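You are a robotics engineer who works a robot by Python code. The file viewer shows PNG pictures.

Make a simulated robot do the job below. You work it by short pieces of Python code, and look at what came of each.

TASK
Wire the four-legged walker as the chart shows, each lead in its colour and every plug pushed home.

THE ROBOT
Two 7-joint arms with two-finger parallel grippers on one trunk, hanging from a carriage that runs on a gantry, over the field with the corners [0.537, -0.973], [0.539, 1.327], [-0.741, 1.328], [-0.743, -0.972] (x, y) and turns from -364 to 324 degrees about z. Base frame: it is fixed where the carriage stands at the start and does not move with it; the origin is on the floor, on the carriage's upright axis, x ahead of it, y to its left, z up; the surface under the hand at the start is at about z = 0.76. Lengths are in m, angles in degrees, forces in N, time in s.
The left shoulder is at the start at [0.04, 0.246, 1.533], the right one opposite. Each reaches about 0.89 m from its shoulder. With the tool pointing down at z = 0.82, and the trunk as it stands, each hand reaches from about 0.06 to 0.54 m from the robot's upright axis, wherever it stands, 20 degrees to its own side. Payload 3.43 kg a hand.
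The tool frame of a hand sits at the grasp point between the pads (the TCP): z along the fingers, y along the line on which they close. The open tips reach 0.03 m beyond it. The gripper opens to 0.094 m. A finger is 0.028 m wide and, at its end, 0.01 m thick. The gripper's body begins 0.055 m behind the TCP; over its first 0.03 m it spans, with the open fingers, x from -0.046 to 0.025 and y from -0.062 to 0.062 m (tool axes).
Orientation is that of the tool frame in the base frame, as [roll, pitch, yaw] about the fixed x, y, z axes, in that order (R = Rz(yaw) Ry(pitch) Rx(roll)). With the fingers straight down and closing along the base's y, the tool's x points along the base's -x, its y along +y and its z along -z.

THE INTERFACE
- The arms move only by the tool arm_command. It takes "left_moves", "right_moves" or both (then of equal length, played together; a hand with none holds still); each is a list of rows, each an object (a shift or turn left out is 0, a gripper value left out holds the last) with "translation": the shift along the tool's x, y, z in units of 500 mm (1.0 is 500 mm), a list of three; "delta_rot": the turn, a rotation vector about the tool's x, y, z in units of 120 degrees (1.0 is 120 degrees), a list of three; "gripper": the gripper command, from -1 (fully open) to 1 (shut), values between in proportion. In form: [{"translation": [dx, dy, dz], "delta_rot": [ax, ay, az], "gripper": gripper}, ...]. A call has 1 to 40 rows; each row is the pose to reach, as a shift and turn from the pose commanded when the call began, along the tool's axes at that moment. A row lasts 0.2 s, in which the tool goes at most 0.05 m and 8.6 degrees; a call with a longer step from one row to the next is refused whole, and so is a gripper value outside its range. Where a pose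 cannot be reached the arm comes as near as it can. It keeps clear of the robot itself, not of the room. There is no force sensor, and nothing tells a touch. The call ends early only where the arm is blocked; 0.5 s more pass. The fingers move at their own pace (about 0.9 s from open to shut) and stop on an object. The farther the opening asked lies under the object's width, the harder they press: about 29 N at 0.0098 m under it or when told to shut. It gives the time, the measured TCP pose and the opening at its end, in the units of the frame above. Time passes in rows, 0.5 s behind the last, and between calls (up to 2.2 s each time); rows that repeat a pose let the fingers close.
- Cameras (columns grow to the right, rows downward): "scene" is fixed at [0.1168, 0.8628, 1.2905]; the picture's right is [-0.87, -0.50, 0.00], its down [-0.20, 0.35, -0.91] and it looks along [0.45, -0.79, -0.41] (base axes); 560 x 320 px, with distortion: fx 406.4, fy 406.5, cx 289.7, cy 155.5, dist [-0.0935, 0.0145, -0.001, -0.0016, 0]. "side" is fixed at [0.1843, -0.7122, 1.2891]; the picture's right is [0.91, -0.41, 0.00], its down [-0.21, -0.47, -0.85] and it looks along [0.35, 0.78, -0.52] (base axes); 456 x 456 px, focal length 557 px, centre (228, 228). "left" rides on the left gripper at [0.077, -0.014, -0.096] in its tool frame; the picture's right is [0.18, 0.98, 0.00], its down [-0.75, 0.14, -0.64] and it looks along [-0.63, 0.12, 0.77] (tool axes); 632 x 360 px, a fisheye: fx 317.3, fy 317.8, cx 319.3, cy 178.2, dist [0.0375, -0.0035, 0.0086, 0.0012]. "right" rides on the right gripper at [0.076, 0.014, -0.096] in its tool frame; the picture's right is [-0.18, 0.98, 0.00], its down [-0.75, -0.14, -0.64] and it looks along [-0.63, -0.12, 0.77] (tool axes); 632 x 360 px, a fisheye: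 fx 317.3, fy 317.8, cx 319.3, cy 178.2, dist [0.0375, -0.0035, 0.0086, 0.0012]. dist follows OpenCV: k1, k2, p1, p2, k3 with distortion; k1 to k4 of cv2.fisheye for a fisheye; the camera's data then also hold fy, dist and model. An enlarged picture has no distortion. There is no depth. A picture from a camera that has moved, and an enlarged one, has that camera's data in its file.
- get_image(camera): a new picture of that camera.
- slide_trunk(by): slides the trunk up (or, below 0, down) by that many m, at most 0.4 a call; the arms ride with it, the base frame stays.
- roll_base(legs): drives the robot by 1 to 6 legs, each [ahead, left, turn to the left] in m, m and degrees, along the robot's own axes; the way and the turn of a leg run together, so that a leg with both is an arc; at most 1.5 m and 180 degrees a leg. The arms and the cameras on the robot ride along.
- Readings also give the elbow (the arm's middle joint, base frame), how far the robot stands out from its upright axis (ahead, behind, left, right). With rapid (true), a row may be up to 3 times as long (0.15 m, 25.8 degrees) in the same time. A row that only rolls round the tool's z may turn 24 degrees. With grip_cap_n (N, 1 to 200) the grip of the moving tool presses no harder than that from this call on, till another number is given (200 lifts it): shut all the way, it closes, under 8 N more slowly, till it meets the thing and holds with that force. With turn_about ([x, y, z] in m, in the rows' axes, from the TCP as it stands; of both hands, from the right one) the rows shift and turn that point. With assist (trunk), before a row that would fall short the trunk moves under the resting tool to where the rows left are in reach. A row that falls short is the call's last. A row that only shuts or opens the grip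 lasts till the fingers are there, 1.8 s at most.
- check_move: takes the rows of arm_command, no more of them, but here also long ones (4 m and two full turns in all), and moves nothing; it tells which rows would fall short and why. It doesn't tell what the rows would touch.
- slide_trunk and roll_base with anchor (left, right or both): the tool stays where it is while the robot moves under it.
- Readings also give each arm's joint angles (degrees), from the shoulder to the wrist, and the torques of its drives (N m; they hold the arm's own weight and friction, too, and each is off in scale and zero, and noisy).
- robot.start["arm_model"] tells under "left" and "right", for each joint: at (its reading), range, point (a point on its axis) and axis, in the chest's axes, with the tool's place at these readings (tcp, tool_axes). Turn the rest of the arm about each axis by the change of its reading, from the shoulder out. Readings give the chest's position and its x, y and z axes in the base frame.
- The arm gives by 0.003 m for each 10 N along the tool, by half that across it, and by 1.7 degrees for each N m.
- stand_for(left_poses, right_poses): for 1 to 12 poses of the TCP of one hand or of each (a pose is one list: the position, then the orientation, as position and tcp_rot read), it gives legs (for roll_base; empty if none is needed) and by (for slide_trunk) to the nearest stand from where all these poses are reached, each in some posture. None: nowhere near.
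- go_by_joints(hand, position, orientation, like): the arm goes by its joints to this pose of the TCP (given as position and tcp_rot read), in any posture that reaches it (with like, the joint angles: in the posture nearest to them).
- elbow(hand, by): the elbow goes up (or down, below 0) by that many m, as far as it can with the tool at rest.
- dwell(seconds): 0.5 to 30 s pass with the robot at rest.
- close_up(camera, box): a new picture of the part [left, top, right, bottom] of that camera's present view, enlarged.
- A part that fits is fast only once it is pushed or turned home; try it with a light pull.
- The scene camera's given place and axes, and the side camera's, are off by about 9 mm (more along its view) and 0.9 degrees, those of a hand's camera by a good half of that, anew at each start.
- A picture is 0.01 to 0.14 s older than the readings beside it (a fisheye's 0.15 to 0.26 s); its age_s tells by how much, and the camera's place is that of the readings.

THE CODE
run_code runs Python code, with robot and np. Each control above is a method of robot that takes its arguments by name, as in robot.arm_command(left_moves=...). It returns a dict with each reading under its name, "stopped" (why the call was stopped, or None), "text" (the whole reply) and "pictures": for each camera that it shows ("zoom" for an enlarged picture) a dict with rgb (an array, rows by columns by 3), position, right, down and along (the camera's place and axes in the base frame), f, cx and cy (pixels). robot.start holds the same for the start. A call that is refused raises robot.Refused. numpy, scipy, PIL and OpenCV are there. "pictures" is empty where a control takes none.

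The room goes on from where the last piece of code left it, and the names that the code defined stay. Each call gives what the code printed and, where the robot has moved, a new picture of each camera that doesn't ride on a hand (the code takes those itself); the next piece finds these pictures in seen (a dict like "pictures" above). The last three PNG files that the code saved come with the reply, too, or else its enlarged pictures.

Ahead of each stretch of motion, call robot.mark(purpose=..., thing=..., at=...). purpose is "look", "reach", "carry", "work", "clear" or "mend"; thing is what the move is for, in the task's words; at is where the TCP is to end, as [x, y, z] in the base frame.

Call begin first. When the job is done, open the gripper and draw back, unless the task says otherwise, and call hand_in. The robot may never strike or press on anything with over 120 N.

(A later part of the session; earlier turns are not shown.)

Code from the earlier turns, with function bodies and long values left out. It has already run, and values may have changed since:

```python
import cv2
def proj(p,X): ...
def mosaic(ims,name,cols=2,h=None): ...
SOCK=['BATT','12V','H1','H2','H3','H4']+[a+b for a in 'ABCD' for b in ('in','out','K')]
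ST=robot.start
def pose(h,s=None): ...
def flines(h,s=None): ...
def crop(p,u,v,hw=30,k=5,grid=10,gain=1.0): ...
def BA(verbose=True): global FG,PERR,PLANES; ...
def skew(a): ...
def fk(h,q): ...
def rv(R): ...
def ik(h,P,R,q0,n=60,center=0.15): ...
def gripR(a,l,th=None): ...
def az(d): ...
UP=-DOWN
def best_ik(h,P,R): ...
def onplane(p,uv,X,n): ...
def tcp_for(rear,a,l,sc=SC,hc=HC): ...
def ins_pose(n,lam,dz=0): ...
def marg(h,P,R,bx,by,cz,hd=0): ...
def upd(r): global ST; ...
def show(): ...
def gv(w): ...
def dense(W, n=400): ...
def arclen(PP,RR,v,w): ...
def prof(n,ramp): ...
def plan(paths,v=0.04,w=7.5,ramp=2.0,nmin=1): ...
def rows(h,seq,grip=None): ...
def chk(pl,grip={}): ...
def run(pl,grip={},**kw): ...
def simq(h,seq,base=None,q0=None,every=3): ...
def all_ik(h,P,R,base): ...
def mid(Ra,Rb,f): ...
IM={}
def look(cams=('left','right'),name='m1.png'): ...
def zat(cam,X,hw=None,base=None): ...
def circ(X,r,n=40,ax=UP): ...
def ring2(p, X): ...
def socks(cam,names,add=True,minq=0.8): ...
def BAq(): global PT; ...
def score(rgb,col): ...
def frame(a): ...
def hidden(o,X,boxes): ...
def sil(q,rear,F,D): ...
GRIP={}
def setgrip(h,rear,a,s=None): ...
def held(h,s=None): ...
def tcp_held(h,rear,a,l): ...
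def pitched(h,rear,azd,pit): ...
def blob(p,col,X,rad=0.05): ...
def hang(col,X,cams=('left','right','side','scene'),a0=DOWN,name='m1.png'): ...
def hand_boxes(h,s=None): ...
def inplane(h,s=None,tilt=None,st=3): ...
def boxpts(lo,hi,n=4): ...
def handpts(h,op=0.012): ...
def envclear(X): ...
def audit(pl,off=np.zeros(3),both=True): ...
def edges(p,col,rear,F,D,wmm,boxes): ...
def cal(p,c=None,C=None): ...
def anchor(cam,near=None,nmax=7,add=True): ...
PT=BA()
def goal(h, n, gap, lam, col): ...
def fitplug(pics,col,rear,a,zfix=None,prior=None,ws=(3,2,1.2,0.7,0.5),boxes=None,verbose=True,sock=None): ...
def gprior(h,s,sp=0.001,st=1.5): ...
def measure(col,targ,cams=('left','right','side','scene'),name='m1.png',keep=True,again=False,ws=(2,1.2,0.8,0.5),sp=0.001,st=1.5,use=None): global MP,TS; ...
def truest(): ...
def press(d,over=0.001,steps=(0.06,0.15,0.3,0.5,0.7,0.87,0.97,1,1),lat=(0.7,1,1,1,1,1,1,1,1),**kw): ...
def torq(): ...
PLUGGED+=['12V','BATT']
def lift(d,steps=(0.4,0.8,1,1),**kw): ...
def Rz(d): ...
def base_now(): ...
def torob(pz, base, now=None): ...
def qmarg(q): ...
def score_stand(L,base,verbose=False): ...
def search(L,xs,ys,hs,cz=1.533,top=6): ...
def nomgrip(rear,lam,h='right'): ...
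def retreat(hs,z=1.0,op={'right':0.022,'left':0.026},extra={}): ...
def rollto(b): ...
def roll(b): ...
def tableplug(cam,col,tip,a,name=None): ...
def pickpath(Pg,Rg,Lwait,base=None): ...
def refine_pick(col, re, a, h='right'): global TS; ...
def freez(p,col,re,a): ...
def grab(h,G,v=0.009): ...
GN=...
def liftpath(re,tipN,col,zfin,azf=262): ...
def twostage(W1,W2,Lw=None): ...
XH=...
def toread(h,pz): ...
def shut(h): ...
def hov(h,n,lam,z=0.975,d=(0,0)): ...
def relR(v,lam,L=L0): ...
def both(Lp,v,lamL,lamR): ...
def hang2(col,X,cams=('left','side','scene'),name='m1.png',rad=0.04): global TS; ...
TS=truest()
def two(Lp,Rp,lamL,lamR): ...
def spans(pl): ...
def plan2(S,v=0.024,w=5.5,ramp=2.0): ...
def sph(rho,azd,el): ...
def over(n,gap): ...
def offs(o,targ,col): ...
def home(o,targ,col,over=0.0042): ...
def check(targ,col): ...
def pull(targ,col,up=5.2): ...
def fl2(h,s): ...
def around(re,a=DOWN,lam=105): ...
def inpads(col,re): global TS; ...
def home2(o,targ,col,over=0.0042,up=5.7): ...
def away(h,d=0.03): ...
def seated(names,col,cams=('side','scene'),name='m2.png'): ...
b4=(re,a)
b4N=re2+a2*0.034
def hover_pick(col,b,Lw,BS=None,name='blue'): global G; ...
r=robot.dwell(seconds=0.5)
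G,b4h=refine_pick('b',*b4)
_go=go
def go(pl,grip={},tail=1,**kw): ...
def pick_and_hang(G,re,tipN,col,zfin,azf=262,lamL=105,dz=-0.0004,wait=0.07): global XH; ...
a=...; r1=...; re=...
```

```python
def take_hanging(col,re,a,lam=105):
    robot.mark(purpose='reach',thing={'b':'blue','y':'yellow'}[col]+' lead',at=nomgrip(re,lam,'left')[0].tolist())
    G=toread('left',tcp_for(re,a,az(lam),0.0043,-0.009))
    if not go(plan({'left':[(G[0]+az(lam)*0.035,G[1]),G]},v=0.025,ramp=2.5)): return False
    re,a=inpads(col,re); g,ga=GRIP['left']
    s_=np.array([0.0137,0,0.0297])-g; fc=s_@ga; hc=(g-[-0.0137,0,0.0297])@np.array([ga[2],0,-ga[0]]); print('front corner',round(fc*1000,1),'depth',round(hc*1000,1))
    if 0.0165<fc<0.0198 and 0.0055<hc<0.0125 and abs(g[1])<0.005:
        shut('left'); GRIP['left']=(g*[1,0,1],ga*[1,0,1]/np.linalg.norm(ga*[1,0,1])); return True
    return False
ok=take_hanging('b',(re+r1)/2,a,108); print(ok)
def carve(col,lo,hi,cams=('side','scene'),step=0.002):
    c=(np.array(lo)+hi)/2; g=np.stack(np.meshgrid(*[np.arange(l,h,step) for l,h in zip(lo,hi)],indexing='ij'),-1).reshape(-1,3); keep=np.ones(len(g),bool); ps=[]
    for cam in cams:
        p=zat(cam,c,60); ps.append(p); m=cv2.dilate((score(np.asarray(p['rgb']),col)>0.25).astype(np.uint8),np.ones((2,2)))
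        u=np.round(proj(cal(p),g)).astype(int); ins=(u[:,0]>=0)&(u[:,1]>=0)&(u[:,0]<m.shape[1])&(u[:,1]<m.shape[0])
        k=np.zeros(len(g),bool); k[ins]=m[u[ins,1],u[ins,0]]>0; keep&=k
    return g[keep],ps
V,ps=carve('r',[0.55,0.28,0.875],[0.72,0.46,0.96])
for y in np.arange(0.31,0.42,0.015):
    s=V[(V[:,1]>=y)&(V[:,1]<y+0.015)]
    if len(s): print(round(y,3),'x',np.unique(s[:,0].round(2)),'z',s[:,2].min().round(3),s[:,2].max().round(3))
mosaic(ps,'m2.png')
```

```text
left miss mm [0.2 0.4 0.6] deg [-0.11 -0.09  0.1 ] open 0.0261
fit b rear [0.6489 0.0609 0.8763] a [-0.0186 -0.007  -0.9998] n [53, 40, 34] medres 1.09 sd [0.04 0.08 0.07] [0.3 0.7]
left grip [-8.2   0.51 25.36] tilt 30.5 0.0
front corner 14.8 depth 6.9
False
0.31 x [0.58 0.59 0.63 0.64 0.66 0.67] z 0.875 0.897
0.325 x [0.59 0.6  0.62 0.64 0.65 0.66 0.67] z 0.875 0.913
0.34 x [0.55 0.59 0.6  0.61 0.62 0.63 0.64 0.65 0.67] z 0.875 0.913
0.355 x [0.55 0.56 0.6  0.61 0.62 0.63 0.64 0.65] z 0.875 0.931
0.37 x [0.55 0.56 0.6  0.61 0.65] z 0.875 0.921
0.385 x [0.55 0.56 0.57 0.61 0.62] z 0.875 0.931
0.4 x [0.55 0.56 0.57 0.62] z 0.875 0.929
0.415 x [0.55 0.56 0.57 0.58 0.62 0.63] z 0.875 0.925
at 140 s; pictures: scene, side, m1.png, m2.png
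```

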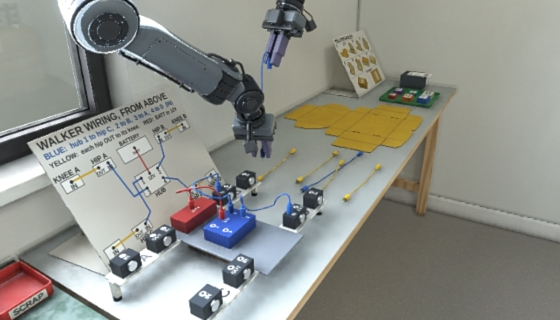

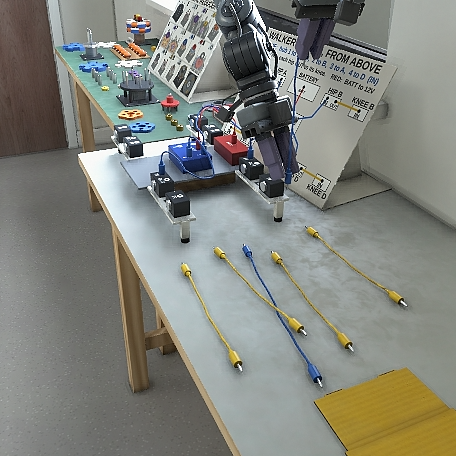

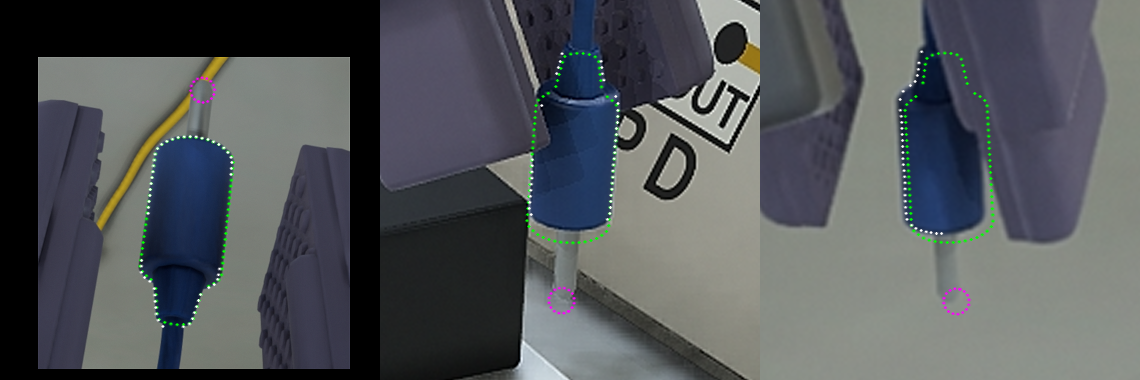

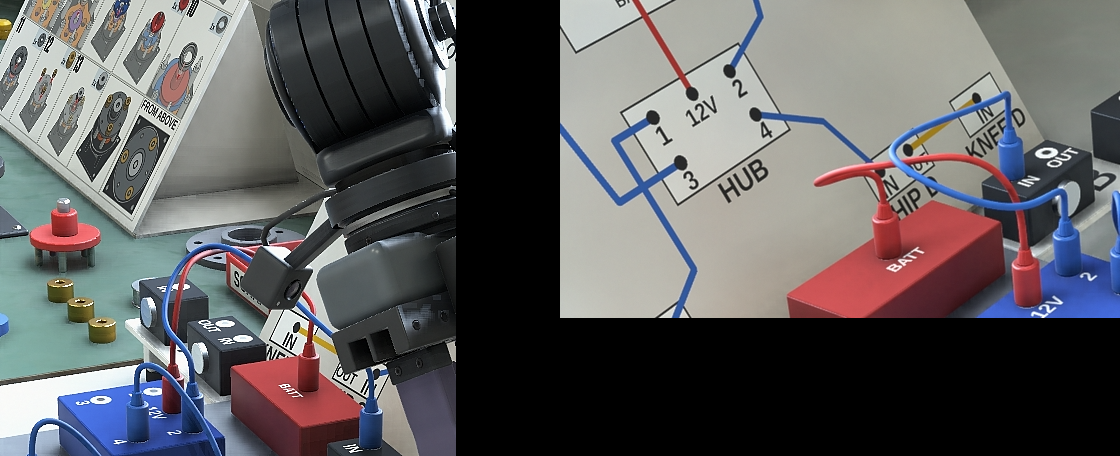

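```python
shut('left'); GRIP['left']=(np.array([-0.0073,0,0.0216]),np.array([0.5,0,0.866]))
BP=[0.39,0.39,1.533,-8]
offp=np.array([0,BP[1]-base_now()[1],0])
Ls=[[0.66,0.11,0.915],[0.675,0.17,0.96],[0.68,0.225,0.99]]
S=[two(l,np.array(l)+sph(*s_),a1,a2) for l,s_,a1,a2 in zip(Ls,[(0.216,262,62),(0.208,255,36),(0.195,238,8)],(102,92,76),(263,264,266))]
S+=[two(np.r_[PT['Ain'][:2]+[0.005,0.035],0.995]-offp,np.r_[PT['H3'][:2]+[-0.012,0],0.985]-offp,66,266)]
pl=plan2(S,v=0.03,ramp=2.5); audit(pl); spans(pl); r=chk(pl)
robot.mark(purpose='carry',thing='blue lead, hub 3 to hip A',at=hov('left','Ain',65)[0].tolist())
if go(pl,tail=0):
    torq(); roll(BP); look(('side','scene'),None); X=np.array([0.6,0.4,0.97])
    mosaic([zat('scene',X,90),zat('side',X,70)],'m2.png')
```

```text
left miss mm [0. 0. 0.] deg [0. 0. 0.] open 0.0108
env mm {'lf': 34, 'lb': 96, 'lw': 97, 'lc': 69, 'rf': 135, 'rb': 193, 'rw': 212, 'rc': 207} hands 97 span (159, 225)
[[-0.004, -0.042, 0.222], [-0.012, -0.092, 0.197], [-0.029, -0.137, 0.155], [-0.056, -0.174, 0.097], [-0.089, -0.172, 0.046], [-0.114, -0.15, 0.013], [-0.127, -0.112, -0.006], [-0.129, -0.093, -0.01]]
15 rows: every row is in reach
left miss mm [-0.4  0.2 -0.5] deg [ 0.11 -0.24 -0.3 ] open 0.0108
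right miss mm [-0.7  0.5  0.1] deg [ 0.08 -0.27 -0.05] open 0.0111
left [13.08, 2.31, 7.01, 4.3, 0.47, 0.59, -0.08]
right [5.12, 3.38, 3.51, 8.08, 0.39, 0.57, -0.03]
rolled [ 0.389  0.39   1.534 -7.84 ]
at 146 s; pictures: scene, side, m2.png
```

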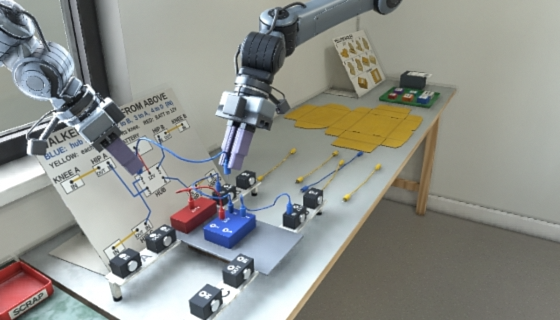

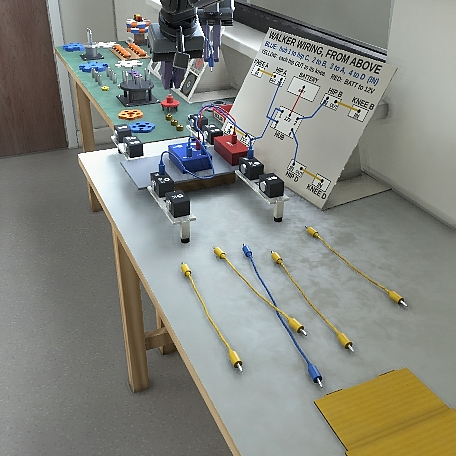

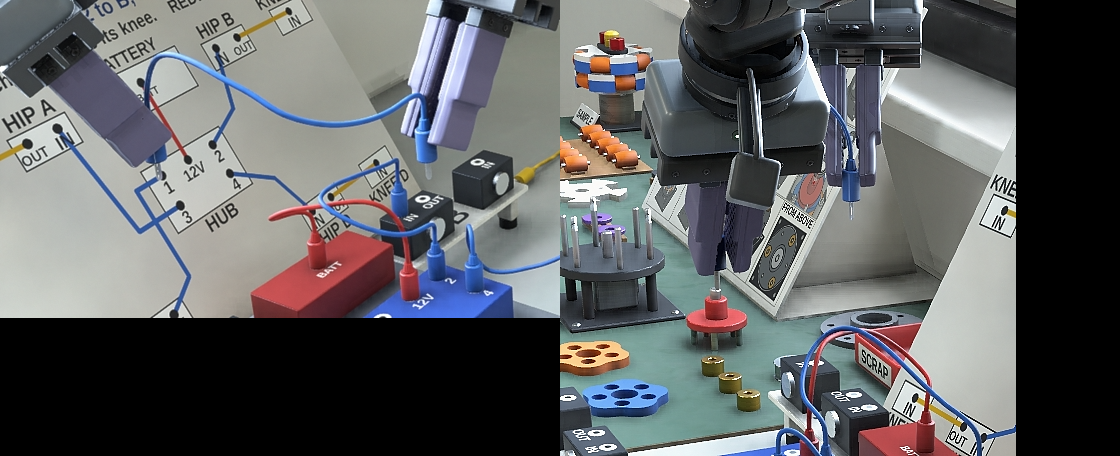

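```python
S=[two(over('Ain',0.05)+[0,0.008,0],over('H3',0.045)+[-0.004,0.002,0],65,262),two(over('Ain',0.005),over('H3',0.005),65,260)]
pl=plan2(S,v=0.025,ramp=2.5); audit(pl)
T={'left':'Ain','right':'H3'}
if go(pl):
    torq(); o=measure('b',T,sp=0.0015,st=2,ws=(3,2,1.2,0.8,0.5))
    mosaic([IM['left'],IM['right']],'m2.png')
```

```text
env mm {'lf': 21, 'lb': 50, 'lw': 56, 'lc': 48, 'rf': 12, 'rb': 60, 'rw': 79, 'rc': 48} hands 92 span (126, 156)
left miss mm [0.8 0.4 0.7] deg [-0.04 -0.08  0.25] open 0.0108
right miss mm [-0.2 -2.  -0.2] deg [0.01 0.09 0.35] open 0.0111
left [13.24, 0.53, 6.21, 3.95, 0.25, 0.57, -0.03]
right [5.13, 2.66, 3.07, 7.43, 0.03, 0.59, 0.05]
left ['Ain', 'Aout', 'H1', 'H3', 'Cin', 'Cout'] rot [-0.13  0.06 -0.05] shift [ 1.18 -0.05 -0.22] res px 0.4
right ['H3', 'H1', 'Cin', 'Cout', 'Ain', 'Aout', 'CK'] rot [-0.03 -0.02 -0.01] shift [ 0.19 -0.19 -0.12] res px 0.4
fit b rear [0.6597 0.4074 0.8725] a [-0.006  -0.0053 -1.    ] n [22, 58, 62, 19] medres 1.42 sd [0.04 0.06 0.04] [0.6 0.8]
left grip [-7.51  0.07 24.27] tilt 29.6 -0.1
   Ain tip off mm [-1.19 -2.4   3.24] front gap 17.24 tilt [-0.3 -0.3]
fit b rear [0.5474 0.3501 0.8745] a [-0.0135 -0.0298 -0.9995] n [58, 27, 11, 17] medres 0.82 sd [0.05 0.06 0.04] [0.4 0.5]
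right grip [-11.21  -0.08  22.53] tilt 31.9 0.3
   H3 tip off mm [-1.59 -2.52  5.19] front gap 19.18 tilt [-0.8 -1.7]
at 149 s; pictures: scene, side, m1.png, m2.png
```

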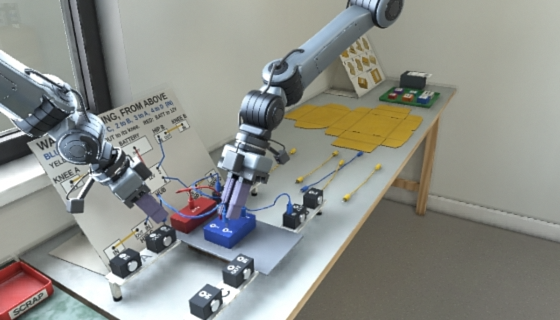

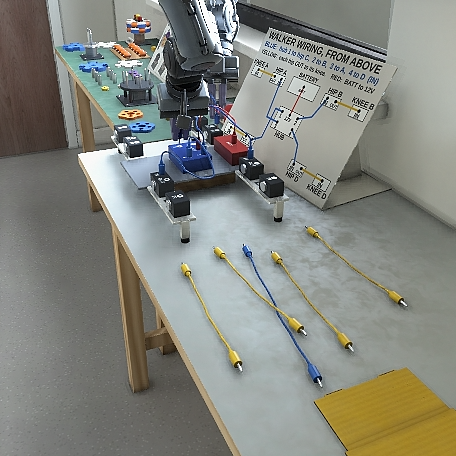

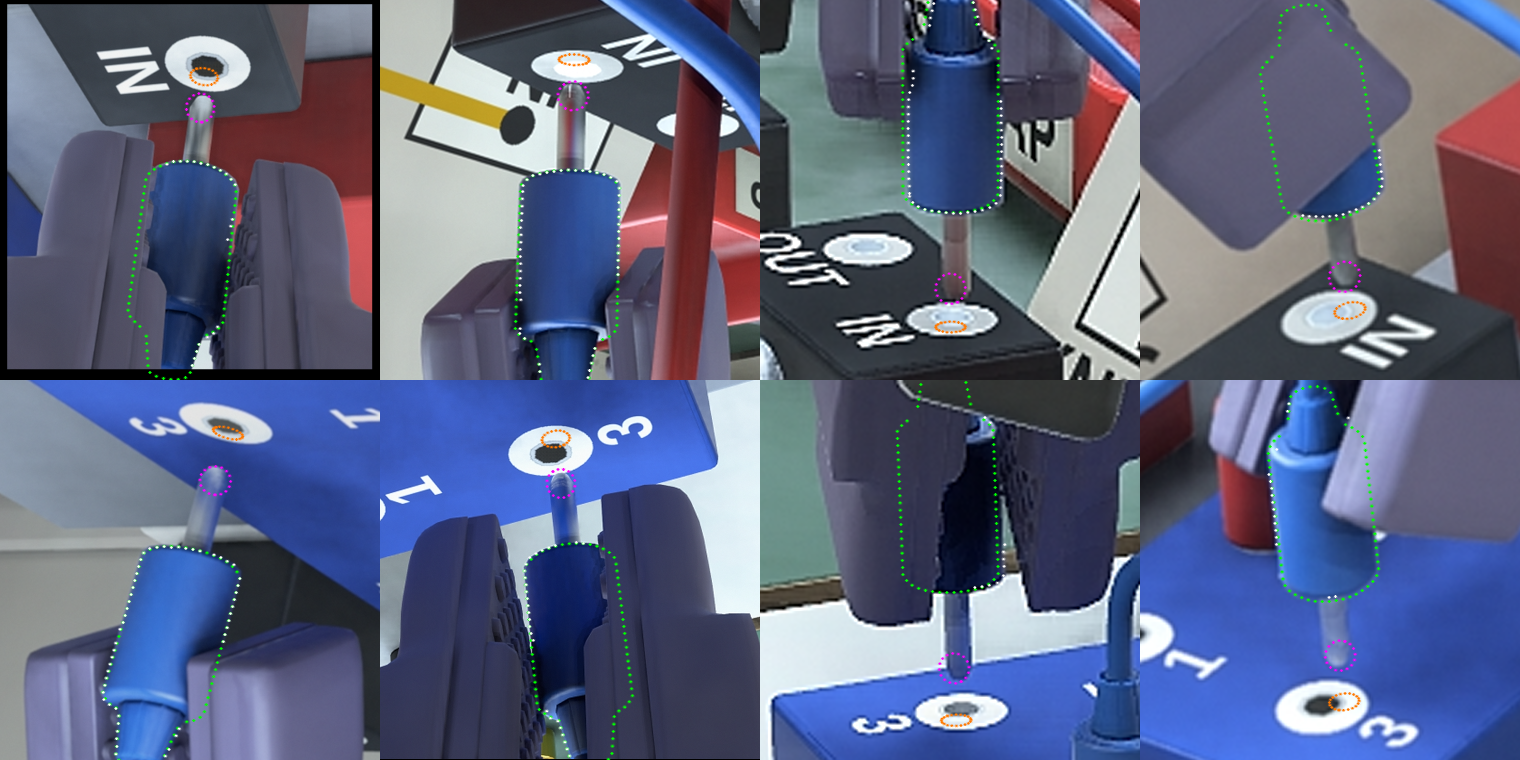

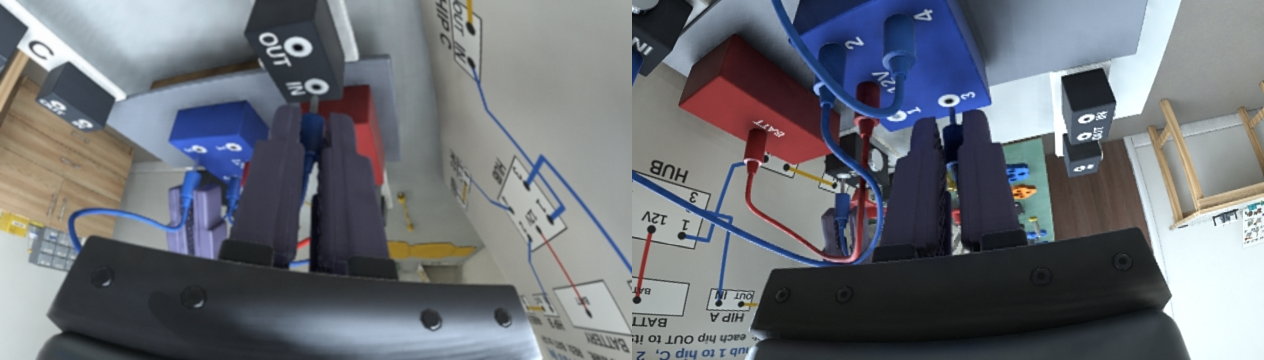

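```python
o_=socks('side',[n for n in SOCK if n not in PLUGGED],add=False); o_=socks('scene',[n for n in SOCK if n not in PLUGGED],add=False)
```

```text
side Bout off mm [-0.02 -0.01] dia [11.63 11.67] 0.85
side BK off mm [0.01 0.07] dia [11.58 11.67] 0.83
side Dout off mm [0.04 0.  ] dia [11.64 11.77] 0.9
side DK off mm [-0.05  0.09] dia [11.65 11.74] 0.9
scene H1 off mm [0.02 0.09] dia [11.81 11.84] 1.0
scene H3 off mm [-0.02  0.07] dia [11.81 11.89] 0.97
scene Ain off mm [ 0.07 -0.11] dia [11.71 11.88] 1.0
scene Aout off mm [ 0.01 -0.11] dia [11.71 11.88] 0.97
scene AK off mm [ 0.03 -0.14] dia [11.72 11.84] 1.0
scene Cin off mm [0.   0.03] dia [11.76 11.95] 0.99
scene Cout off mm [ 0.1  -0.13] dia [11.76 11.93] 0.99
scene CK off mm [0.07 0.  ] dia [11.76 11.88] 1.0
scene Dout off mm [0.11 0.13] dia [11.74 11.95] 0.99
scene DK off mm [0.17 0.01] dia [11.72 11.97] 0.97
at 149 s; pictures: 983_zoom.png, 984_zoom.png, 985_zoom.png
```

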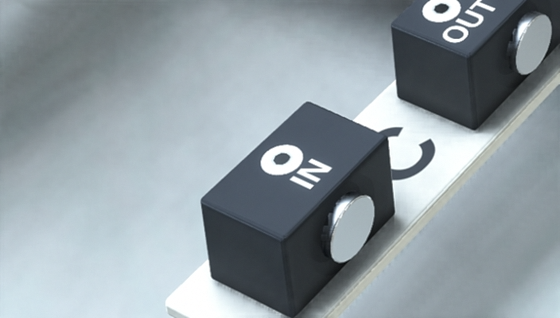

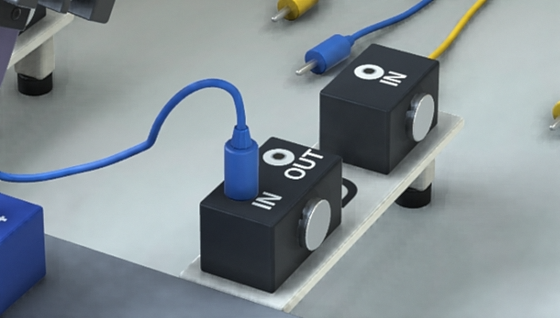

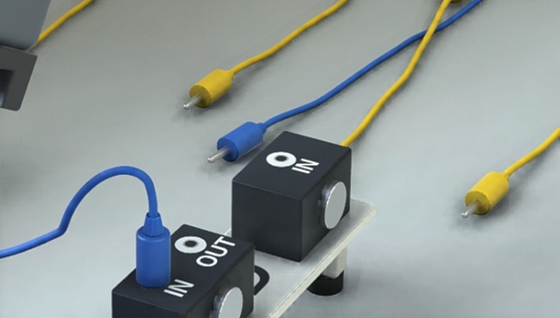

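```python
def home(o,targ,col,over=0.0042,add=(0,0)):
    d={h:(v[0]+add[0],v[1]+add[1],v[2]) for h,v in offs(o,targ,col).items()}; print({h:np.round(v,2) for h,v in d.items()})
    robot.mark(purpose='work',thing='push plugs home in '+' and '.join(targ.values()),at=(pose(list(targ)[0])[0]-[0,0,0.018]).tolist())
    press(d,over=over,steps=(0.01,0.05,0.13,0.27,0.42,0.57,0.71,0.83,0.93,1,1),lat=(0.6,1,1,1,1,1,1,1,1,1,1)); torq()
    for n in targ.values():
        if n not in PLUGGED: PLUGGED.append(n)
    return check(targ,col)
def home2(o,targ,col,over=0.0042,up=5.5,add=(0,0)):
    o2=home(o,targ,col,over,add)
    gaps=[(held(h,TS)[0]+held(h,TS)[1]*0.02-PT[n])[2]*1000 for h,n in targ.items()]+[(o2[h][0]+o2[h][1]*0.02-PT[n])[2]*1000 for h,n in targ.items()]
    if max(gaps)<0.5: return pull(targ,col,up)
    print('NOT HOME',gaps); return o2
o3=home2(o,T,'b',add=(0.25,0))
```

```text
{'left': array([-0.92, -2.38, 17.24]), 'right': array([-1.29, -2.39, 19.18])}
left miss mm [-0.8 -1.2  4.1] deg [-0.38  0.37 -0.2 ] open 0.0106
right miss mm [-0.1  0.2  3.9] deg [0.51 0.   0.15] open 0.0111
left [11.0, 0.94, 4.33, 0.87, 0.48, -0.57, -0.04]
right [4.23, 3.35, 2.77, 4.57, 0.45, -0.27, -0.04]
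left ['Aout', 'H1', 'Cin', 'Cout'] rot [-0.07 -0.01 -0.08] shift [ 0.94 -0.96  0.12] res px 0.2
right ['Cin', 'Cout', 'Aout', 'CK'] rot [-0.03  0.02  0.05] shift [-1.6   0.41  0.42] res px 0.3
fit b rear [0.6608 0.41   0.8551] a [-0.0118 -0.0172 -0.9998] n [17, 45, 48, 18] medres 0.63 sd [0.05 0.06 0.04] [0.6 0.7]
   Ain tip off mm [ -0.28  -0.22 -14.13] front gap -0.13 tilt [-0.7 -1. ]
fit b rear [0.5488 0.3518 0.8553] a [-0.0114 -0.0141 -0.9998] n [23, 6, 1, 3] medres 0.41 sd [0.14 0.17 0.09] [0.5 0.7]
   H3 tip off mm [ -0.17  -0.25 -14.  ] front gap 0.0 tilt [-0.7 -0.8]
left in hand [-7.43  0.02 24.15] gap by hand -0.2
right in hand [-11.18   0.01  22.29] gap by hand -0.19
left miss mm [-0.3 -0.1 -5.3] deg [ 0.38 -0.37  0.2 ] open 0.0105
right miss mm [-0.1  0.2 -5.2] deg [-0.61  0.02 -0.15] open 0.0111
left [12.91, 1.1, 6.67, 4.37, 0.38, 0.67, 0.02]
right [5.77, 1.97, 3.28, 8.28, -0.12, 0.54, 0.06]
left ['Aout', 'H1', 'Cin', 'Cout'] rot [-0.1  -0.03 -0.06] shift [ 2.17 -1.4  -0.18] res px 0.4
right ['H1', 'Cin', 'Cout', 'CK'] rot [-0.16  0.03 -0.01] shift [-0.6  -1.37  0.94] res px 0.4
fit b rear [0.6606 0.4096 0.8551] a [-0.0037 -0.0028 -1.    ] n [15, 43, 51, 17] medres 0.74 sd [0.05 0.06 0.04] [0.6 0.7]
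   Ain tip off mm [ -0.14  -0.1  -14.19] front gap -0.19 tilt [-0.2 -0.2]
fit b rear [0.5488 0.352  0.8554] a [-0.0108 -0.0238 -0.9997] n [21, 7, 1, 4] medres 0.44 sd [0.12 0.16 0.09] [0.5 0.8]
   H3 tip off mm [ -0.09  -0.44 -13.89] front gap 0.11 tilt [-0.6 -1.4]
left in hand [-7.73  0.16 24.57] gap by hand -0.03
right in hand [-11.35  -0.02  22.32] gap by hand -0.14
at 152 s; pictures: scene, side, m1.png
```

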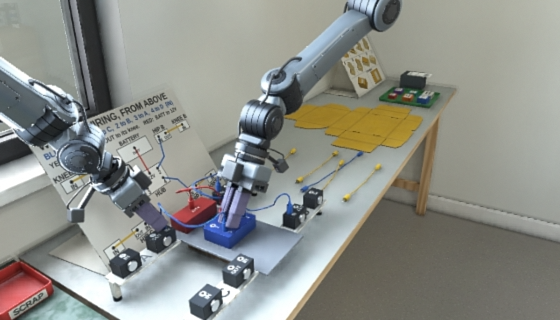

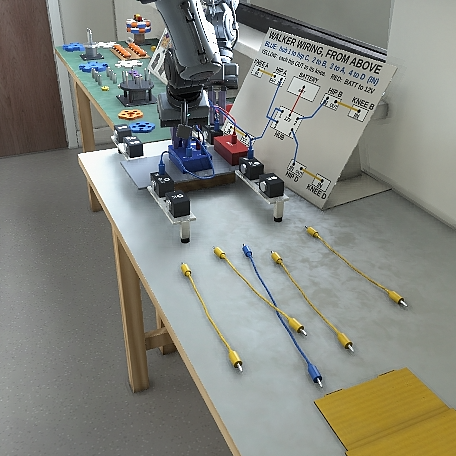

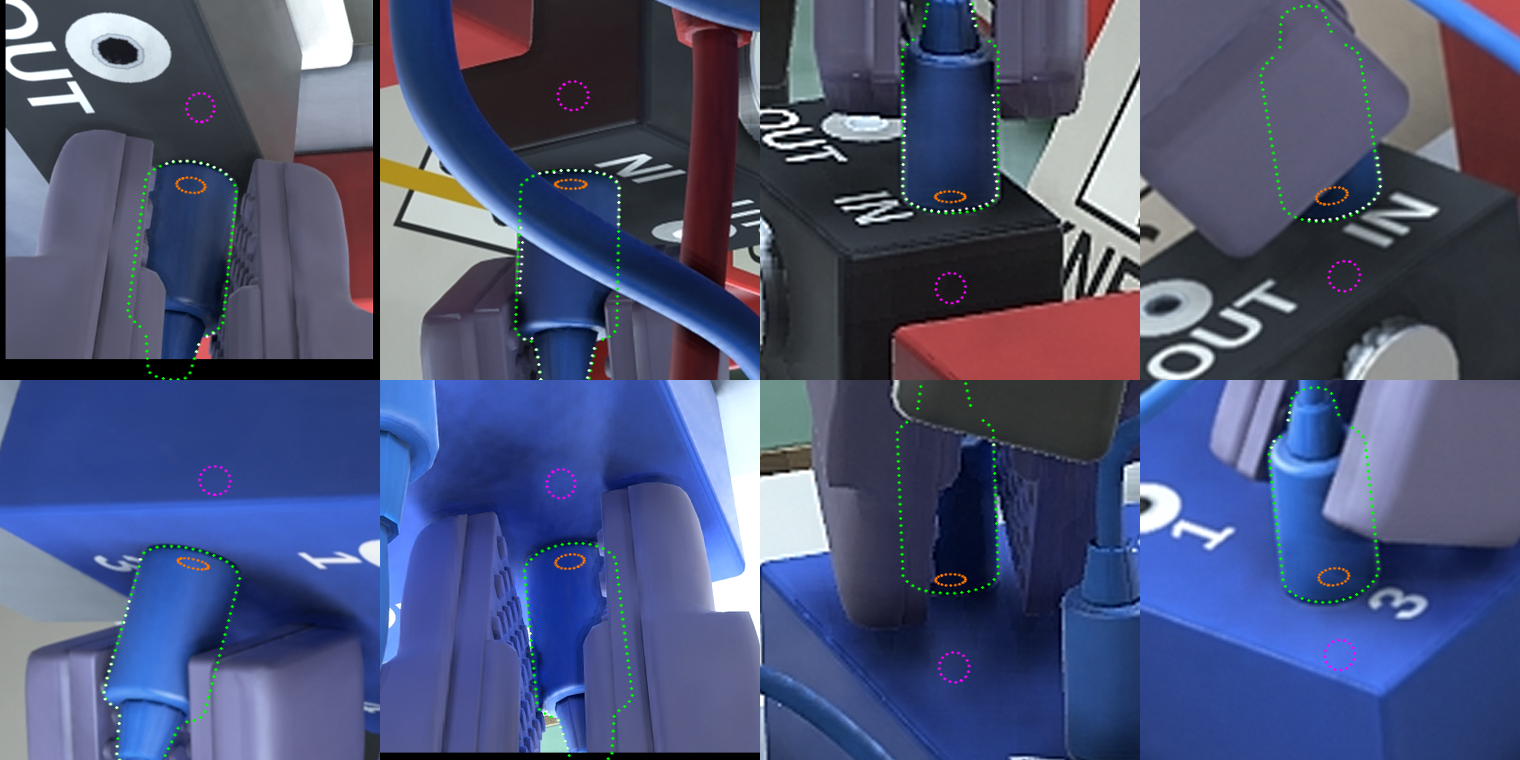

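```python
def retreat(hs,z=1.0,op={'right':0.022,'left':0.026},back={'left':0.03,'right':0.03}):
    W={}
    for h in hs:
        P,R=pose(h); l=R[:,0]*[1,1,0]; l/=np.linalg.norm(l)
        W[h]=[(P+l*back[h]*0.8+UP*0.035,R),(np.r_[(P+l*back[h]*1.8)[:2],z],R)]
    pl=plan(W,v=0.035,ramp=2.5)
    for h in hs: pl[h]=[pose(h)]+pl[h]
    return pl,{h:[gv(0.019)]*4+[gv(op[h])]*(len(pl[h])-4) for h in hs}
pl,g=retreat(('left','right'),back={'left':0.025,'right':0.018})
robot.mark(purpose='clear',thing='blue lead',at=pl['right'][-1][0].tolist())
ok=go(pl,g,tail=0)
look(('side','scene','left','right'),None)
re,a,ims,_=tableplug('side','y',(0.5305,-0.2121),az(278)); y2=(re,a)
re2,a2,ims2,_=tableplug('side','y',(0.501,0.0522),az(97)); y2N=re2+a2*0.034
def topview(cam,c,hw=0.06,k=0.0003,z=0.763):
    p=zat(cam,np.r_[c,z],60); n=int(hw/k); g=np.stack(np.meshgrid(np.arange(-n,n+1),np.arange(-n,n+1)),-1).reshape(-1,2)*k
    uv=proj(cal(p),np.c_[c[0]+g[:,0],c[1]-g[:,1],np.full(len(g),z)]).reshape(2*n+1,2*n+1,2).astype(np.float32)
    return cv2.remap(np.asarray(p['rgb']).astype(np.uint8),uv[...,0],uv[...,1],cv2.INTER_LINEAR),p
tv,p=topview('side',y2[0][:2],z=0.7622)
m=score(tv,'b')>0.2; yy,xx=np.nonzero(m); Q=np.c_[y2[0][0]+(xx-200)*0.0003,y2[0][1]-(yy-200)*0.0003]
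lat=np.cross(UP,y2[1])[:2]; s_=(Q-y2[0][:2])@y2[1][:2]; t_=(Q-y2[0][:2])@lat
for s0 in(-0.01,0,0.005,0.01,0.02): print(s0,np.percentile(t_[abs(s_-s0)<0.001],[2,50,98])*1000)
X=np.array([0.59,0.39,0.87])
mosaic([tv,zat('scene',X,60),zat('side',X,45),IM['left']],'m1.png')
```

```text
left miss mm [0.1 0.1 0. ] deg [-0.11  0.24 -0.3 ] open 0.0257
right miss mm [-0.8  0.5  2. ] deg [ 0.01  0.09 -0.45] open 0.0218
fit y rear [ 0.5271 -0.1796  0.7663] a [ 0.1175 -0.9931 -0.0001] n [66] medres 0.38 sd [0.05 0.11 0.02] [0.4 0.1]
fit y rear [0.504  0.0198 0.7663] a [-0.1107  0.9939  0.0001] n [53] medres 0.21 sd [0.06 0.13 0.02] [0.5 0.1]
-0.01 [-10.9501  -9.4577  -7.9095]
0 [-13.0786 -11.5678  -9.9513]
0.005 [-13.9822 -12.6749 -11.3675]
0.01 [-15.1358 -13.5898 -12.0085]
0.02 [-17.5594 -15.9979 -14.4011]
at 155 s; pictures: scene, side, m1.png
```

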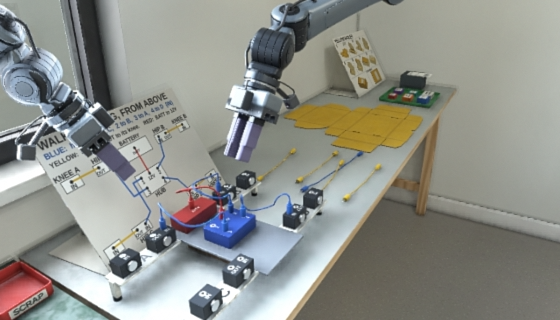

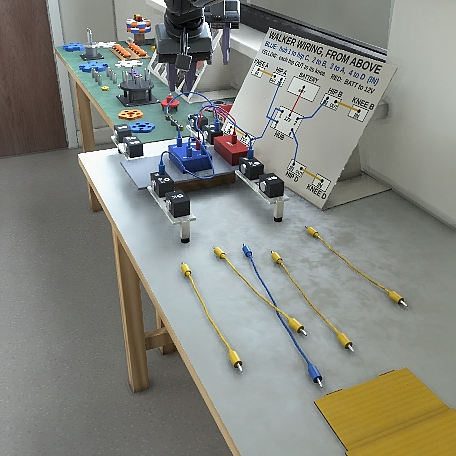

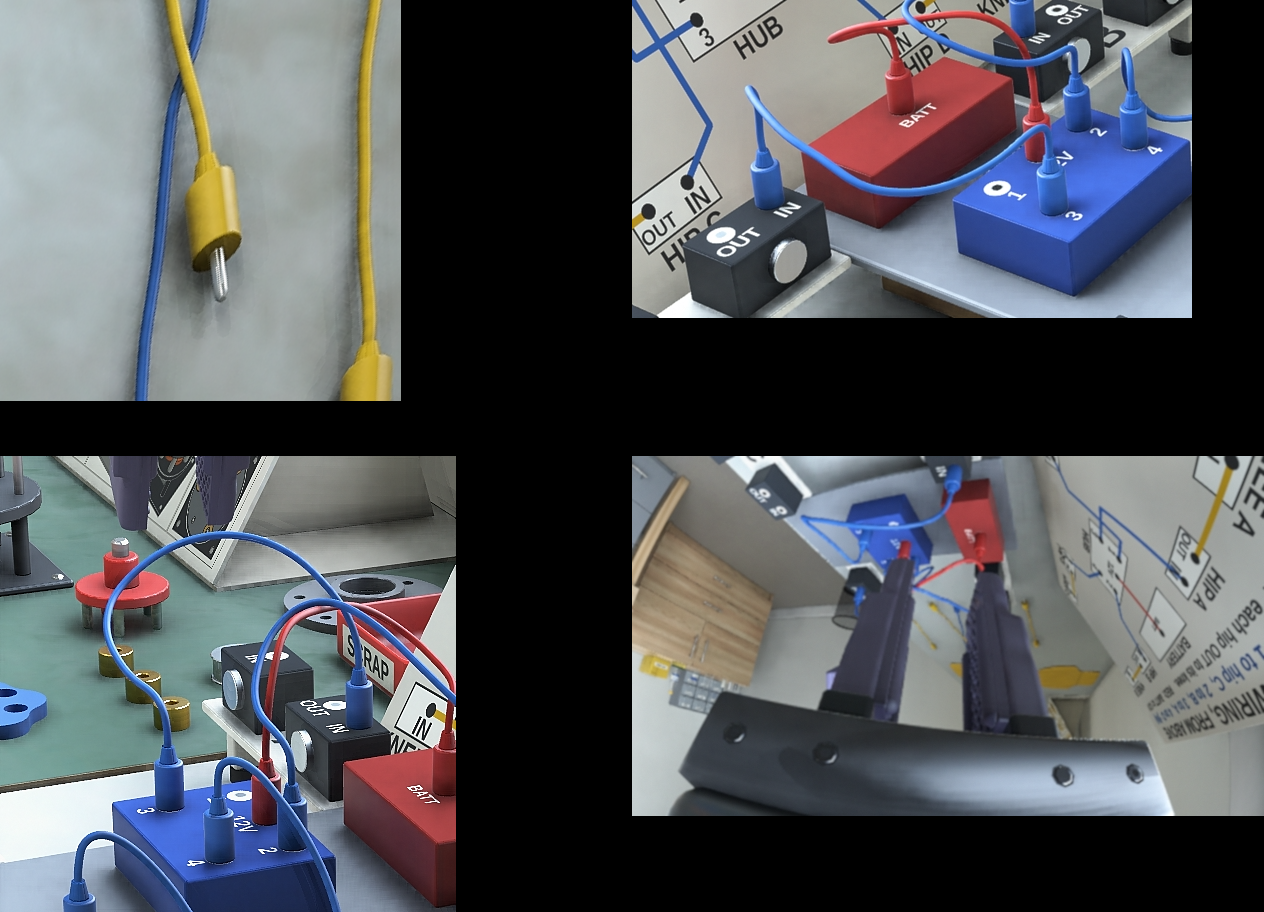

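```python
seated(['Ain','H3','Din'],'bbb')
re,a,ims,_=tableplug('side','y',(0.7037,-0.216),az(275)); y4=(re,a)
re2,a2,ims2,_=tableplug('side','y',(0.6865,0.0468),az(94)); y4N=re2+a2*0.034
mosaic(ims+ims2,'m1.png')
Pk=tcp_for(*y4,UP,0.005,-0.0055)
L=[('right',Pk),('right',(Pk[0]+[0,0,0.04],Pk[1])),('right',nomgrip([0.683,0.003,1.04],262)),('left',nomgrip([0.687,0.037,0.888],108,'left'))]
L2=[('left',nomgrip(PT['Bout']+[0,0,0.02],190,'left')),('right',nomgrip(PT['BK']+[0,0,0.02],295))]
o_=search(L+L2,(0.39,0.43,0.47),(0.15,0.2,0.25),(6,0,-8))
score_stand(L+L2,[o_[0][1],o_[0][2],1.533,o_[0][3]],True)
for lamL,lamR in((190,295),(188,305),(195,300)):
    GRIP['left'],GRIP['right']=GN['left'],GN['right']
    s=two(over('Bout',-0.014),over('BK',-0.014),lamL,lamR); audit({'left':[s[0]],'right':[s[1]]})
```

```text
fit y rear [ 0.7014 -0.1849  0.7663] a [ 0.0697 -0.9976 -0.    ] n [68] medres 0.44 sd [0.06 0.1  0.02] [0.5 0.1]
fit y rear [0.6881 0.0156 0.7663] a [-0.0565  0.9984  0.0001] n [69] medres 0.31 sd [0.07 0.13 0.02] [0.6 0.1]
[(18, 0.47, 0.15, -8), (18, 0.43, 0.2, 0), (18, 0.43, 0.15, 0), (17, 0.47, 0.2, -8), (17, 0.43, 0.2, 6), (16, 0.47, 0.2, 0)]
   right [ 18.   6. -92.  31.  -5. -83. -15.] 19
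   right [ 19.  17. -89.  53. -13. -94. -10.] 18
   right [  3.  55. -46. 125. -55. -28.  30.] 19
   left [  4.  20. -72.  90.  -5. -42.  16.] 33
   left [-20.  11. -65.  83.  62. -39.  31.] 22
   right [ 15.  22. -68.  77. -52. -26. -12.] 32
env mm {'lf': 0, 'lb': 51, 'lw': 77, 'lc': 63, 'rf': 1, 'rb': 73, 'rw': 101, 'rc': 111} hands 19 span (74, 74)
env mm {'lf': 0, 'lb': 49, 'lw': 75, 'lc': 60, 'rf': 1, 'rb': 67, 'rw': 74, 'rc': 112} hands 19 span (74, 74)
env mm {'lf': 0, 'lb': 55, 'lw': 84, 'lc': 65, 'rf': 1, 'rb': 70, 'rw': 96, 'rc': 112} hands 14 span (74, 74)
at 155 s; pictures: m2.png, m1.png
```

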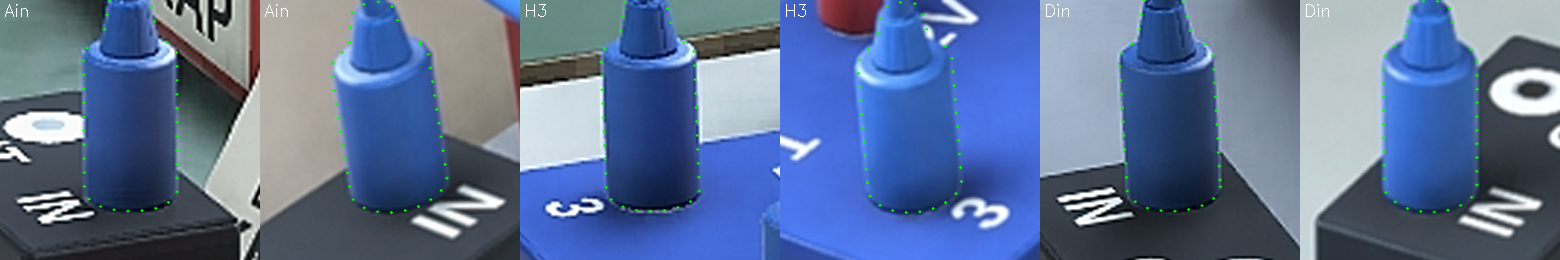

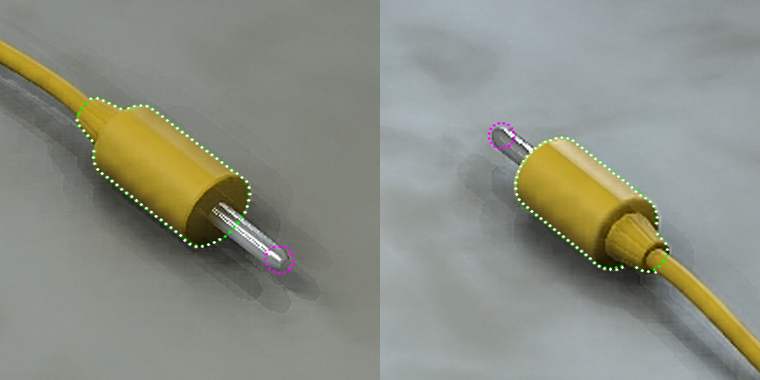

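```python
y4h=hover_pick('y',y4,nomgrip([0.66,0.22,0.99],108,'left'),[0.44,0.20,1.533,-2],'yellow'); show()
```

```text
16 rows: every row is in reach
rolled [ 0.439  0.202  1.534 -2.   ]
env mm {'lf': 86, 'lb': 65, 'lw': 78, 'lc': 73, 'rf': 19, 'rb': 34, 'rw': 50, 'rc': 138} hands 162 span 
right miss mm [-0.3 -0.9  0.7] deg [ 0.01 -0.15 -0.04] open 0.0218
left miss mm [-1.5  0.1 -0.1] deg [ 0.03 -0.08 -0.05] open 0.0257
fit y rear [ 0.7021 -0.183   0.7647] a [ 0.065  -0.9979  0.0001] n [61] medres 0.59 sd [0.03 0.05 0.02] [0.2 0.1]
dz -1.56 move [  0.1   2.2 -19.2]
size says z higher by 2.04
vs side camera [ 0.7  1.9 -1.6]
left [0.6534 0.2359 1.0037] [179.9, 30.0, 107.9] open 0.0257 q [39.2, 43.8, -107.7, 119.4, -10.0, -42.9, 48.3]
right [ 0.7001 -0.172   0.8082] [-179.7, -60.0, -86.3] open 0.0218 q [24.1, 12.8, -91.7, 33.9, -43.7, -77.9, 20.6]
t 161.4 base [0.4377, 0.1985, -2.0] chest [0.439, 0.2012, 1.5332]
at 161 s; pictures: scene, side, m1.png
```

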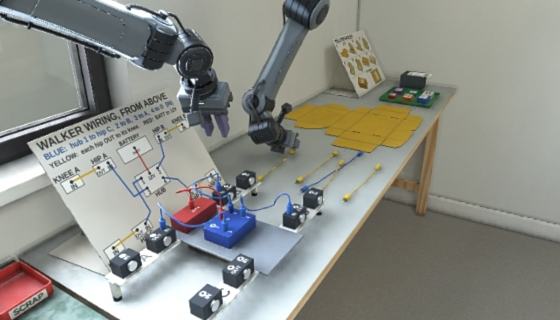

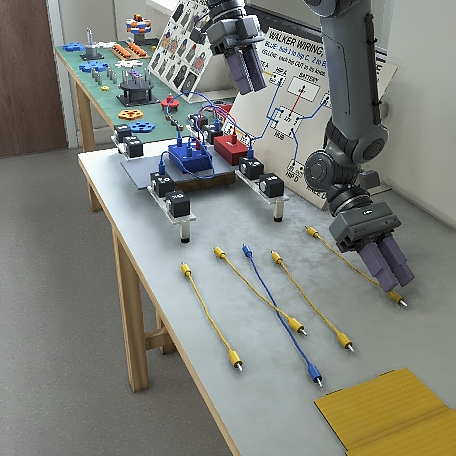

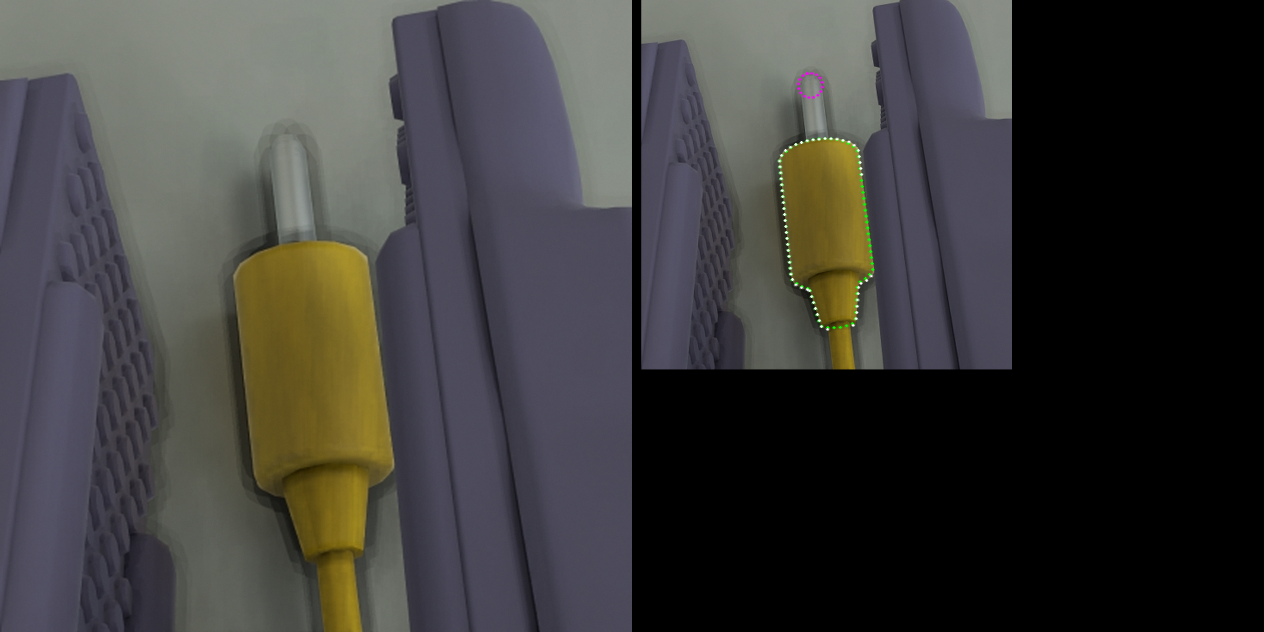

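```python
if pick_and_hang(G,y4h[0],y4N,'y',1.045,lamL=108,dz=-0.0007):
    show(); re,a,r1,a1=hang2('y',XH-[0,0,0.009]); print(held('right')[0])
```

```text
right miss mm [ 0.6 -0.8 -0.5] deg [ 0.14 -0.18  0.1 ] open 0.0109
env mm {'lf': 53, 'lb': 106, 'lw': 110, 'lc': 82, 'rf': 5, 'rb': 21, 'rw': 37, 'rc': 125} hands 80 span 
right miss mm [1.6 0.3 0.4] deg [ 0.01  0.09 -0.25] open 0.0109
left miss mm [-0.2 -0.   1.1] deg [ 0.03 -0.08 -0.05] open 0.0257
left [0.6598 0.124  0.9229] [179.9, 30.0, 107.9] open 0.0257 q [33.0, 21.3, -105.4, 94.3, -9.1, -40.7, 49.1]
right [ 0.6807 -0.0128  1.0594] [179.9, 30.0, -98.3] open 0.0109 q [23.3, 71.8, -71.7, 125.6, -36.6, -16.5, 34.2]
t 169.4 base [0.4377, 0.1985, -2.0] chest [0.44, 0.1991, 1.5336]
left ['BK'] rot [-0.03  0.04  0.02] shift [0.97 0.14 0.22] res px 0.0
blob [0.6837 0.0407 0.8885] [1.3 1.3]
fit y rear [0.6839 0.0425 0.8993] a [ 0.0019 -0.0033 -1.    ] n [75, 56, 27] medres 0.66 sd [0.03 0.06 0.05] [0.2 0.5]
fit y rear [0.6829 0.0452 0.9006] a [-0.002   0.0015 -1.    ] n [75] medres 0.29 sd [0.16 0.43 0.2 ] [0.3 1. ]
[0.6837 0.0083 1.0454]
at 169 s; pictures: scene, side, m1.png
```

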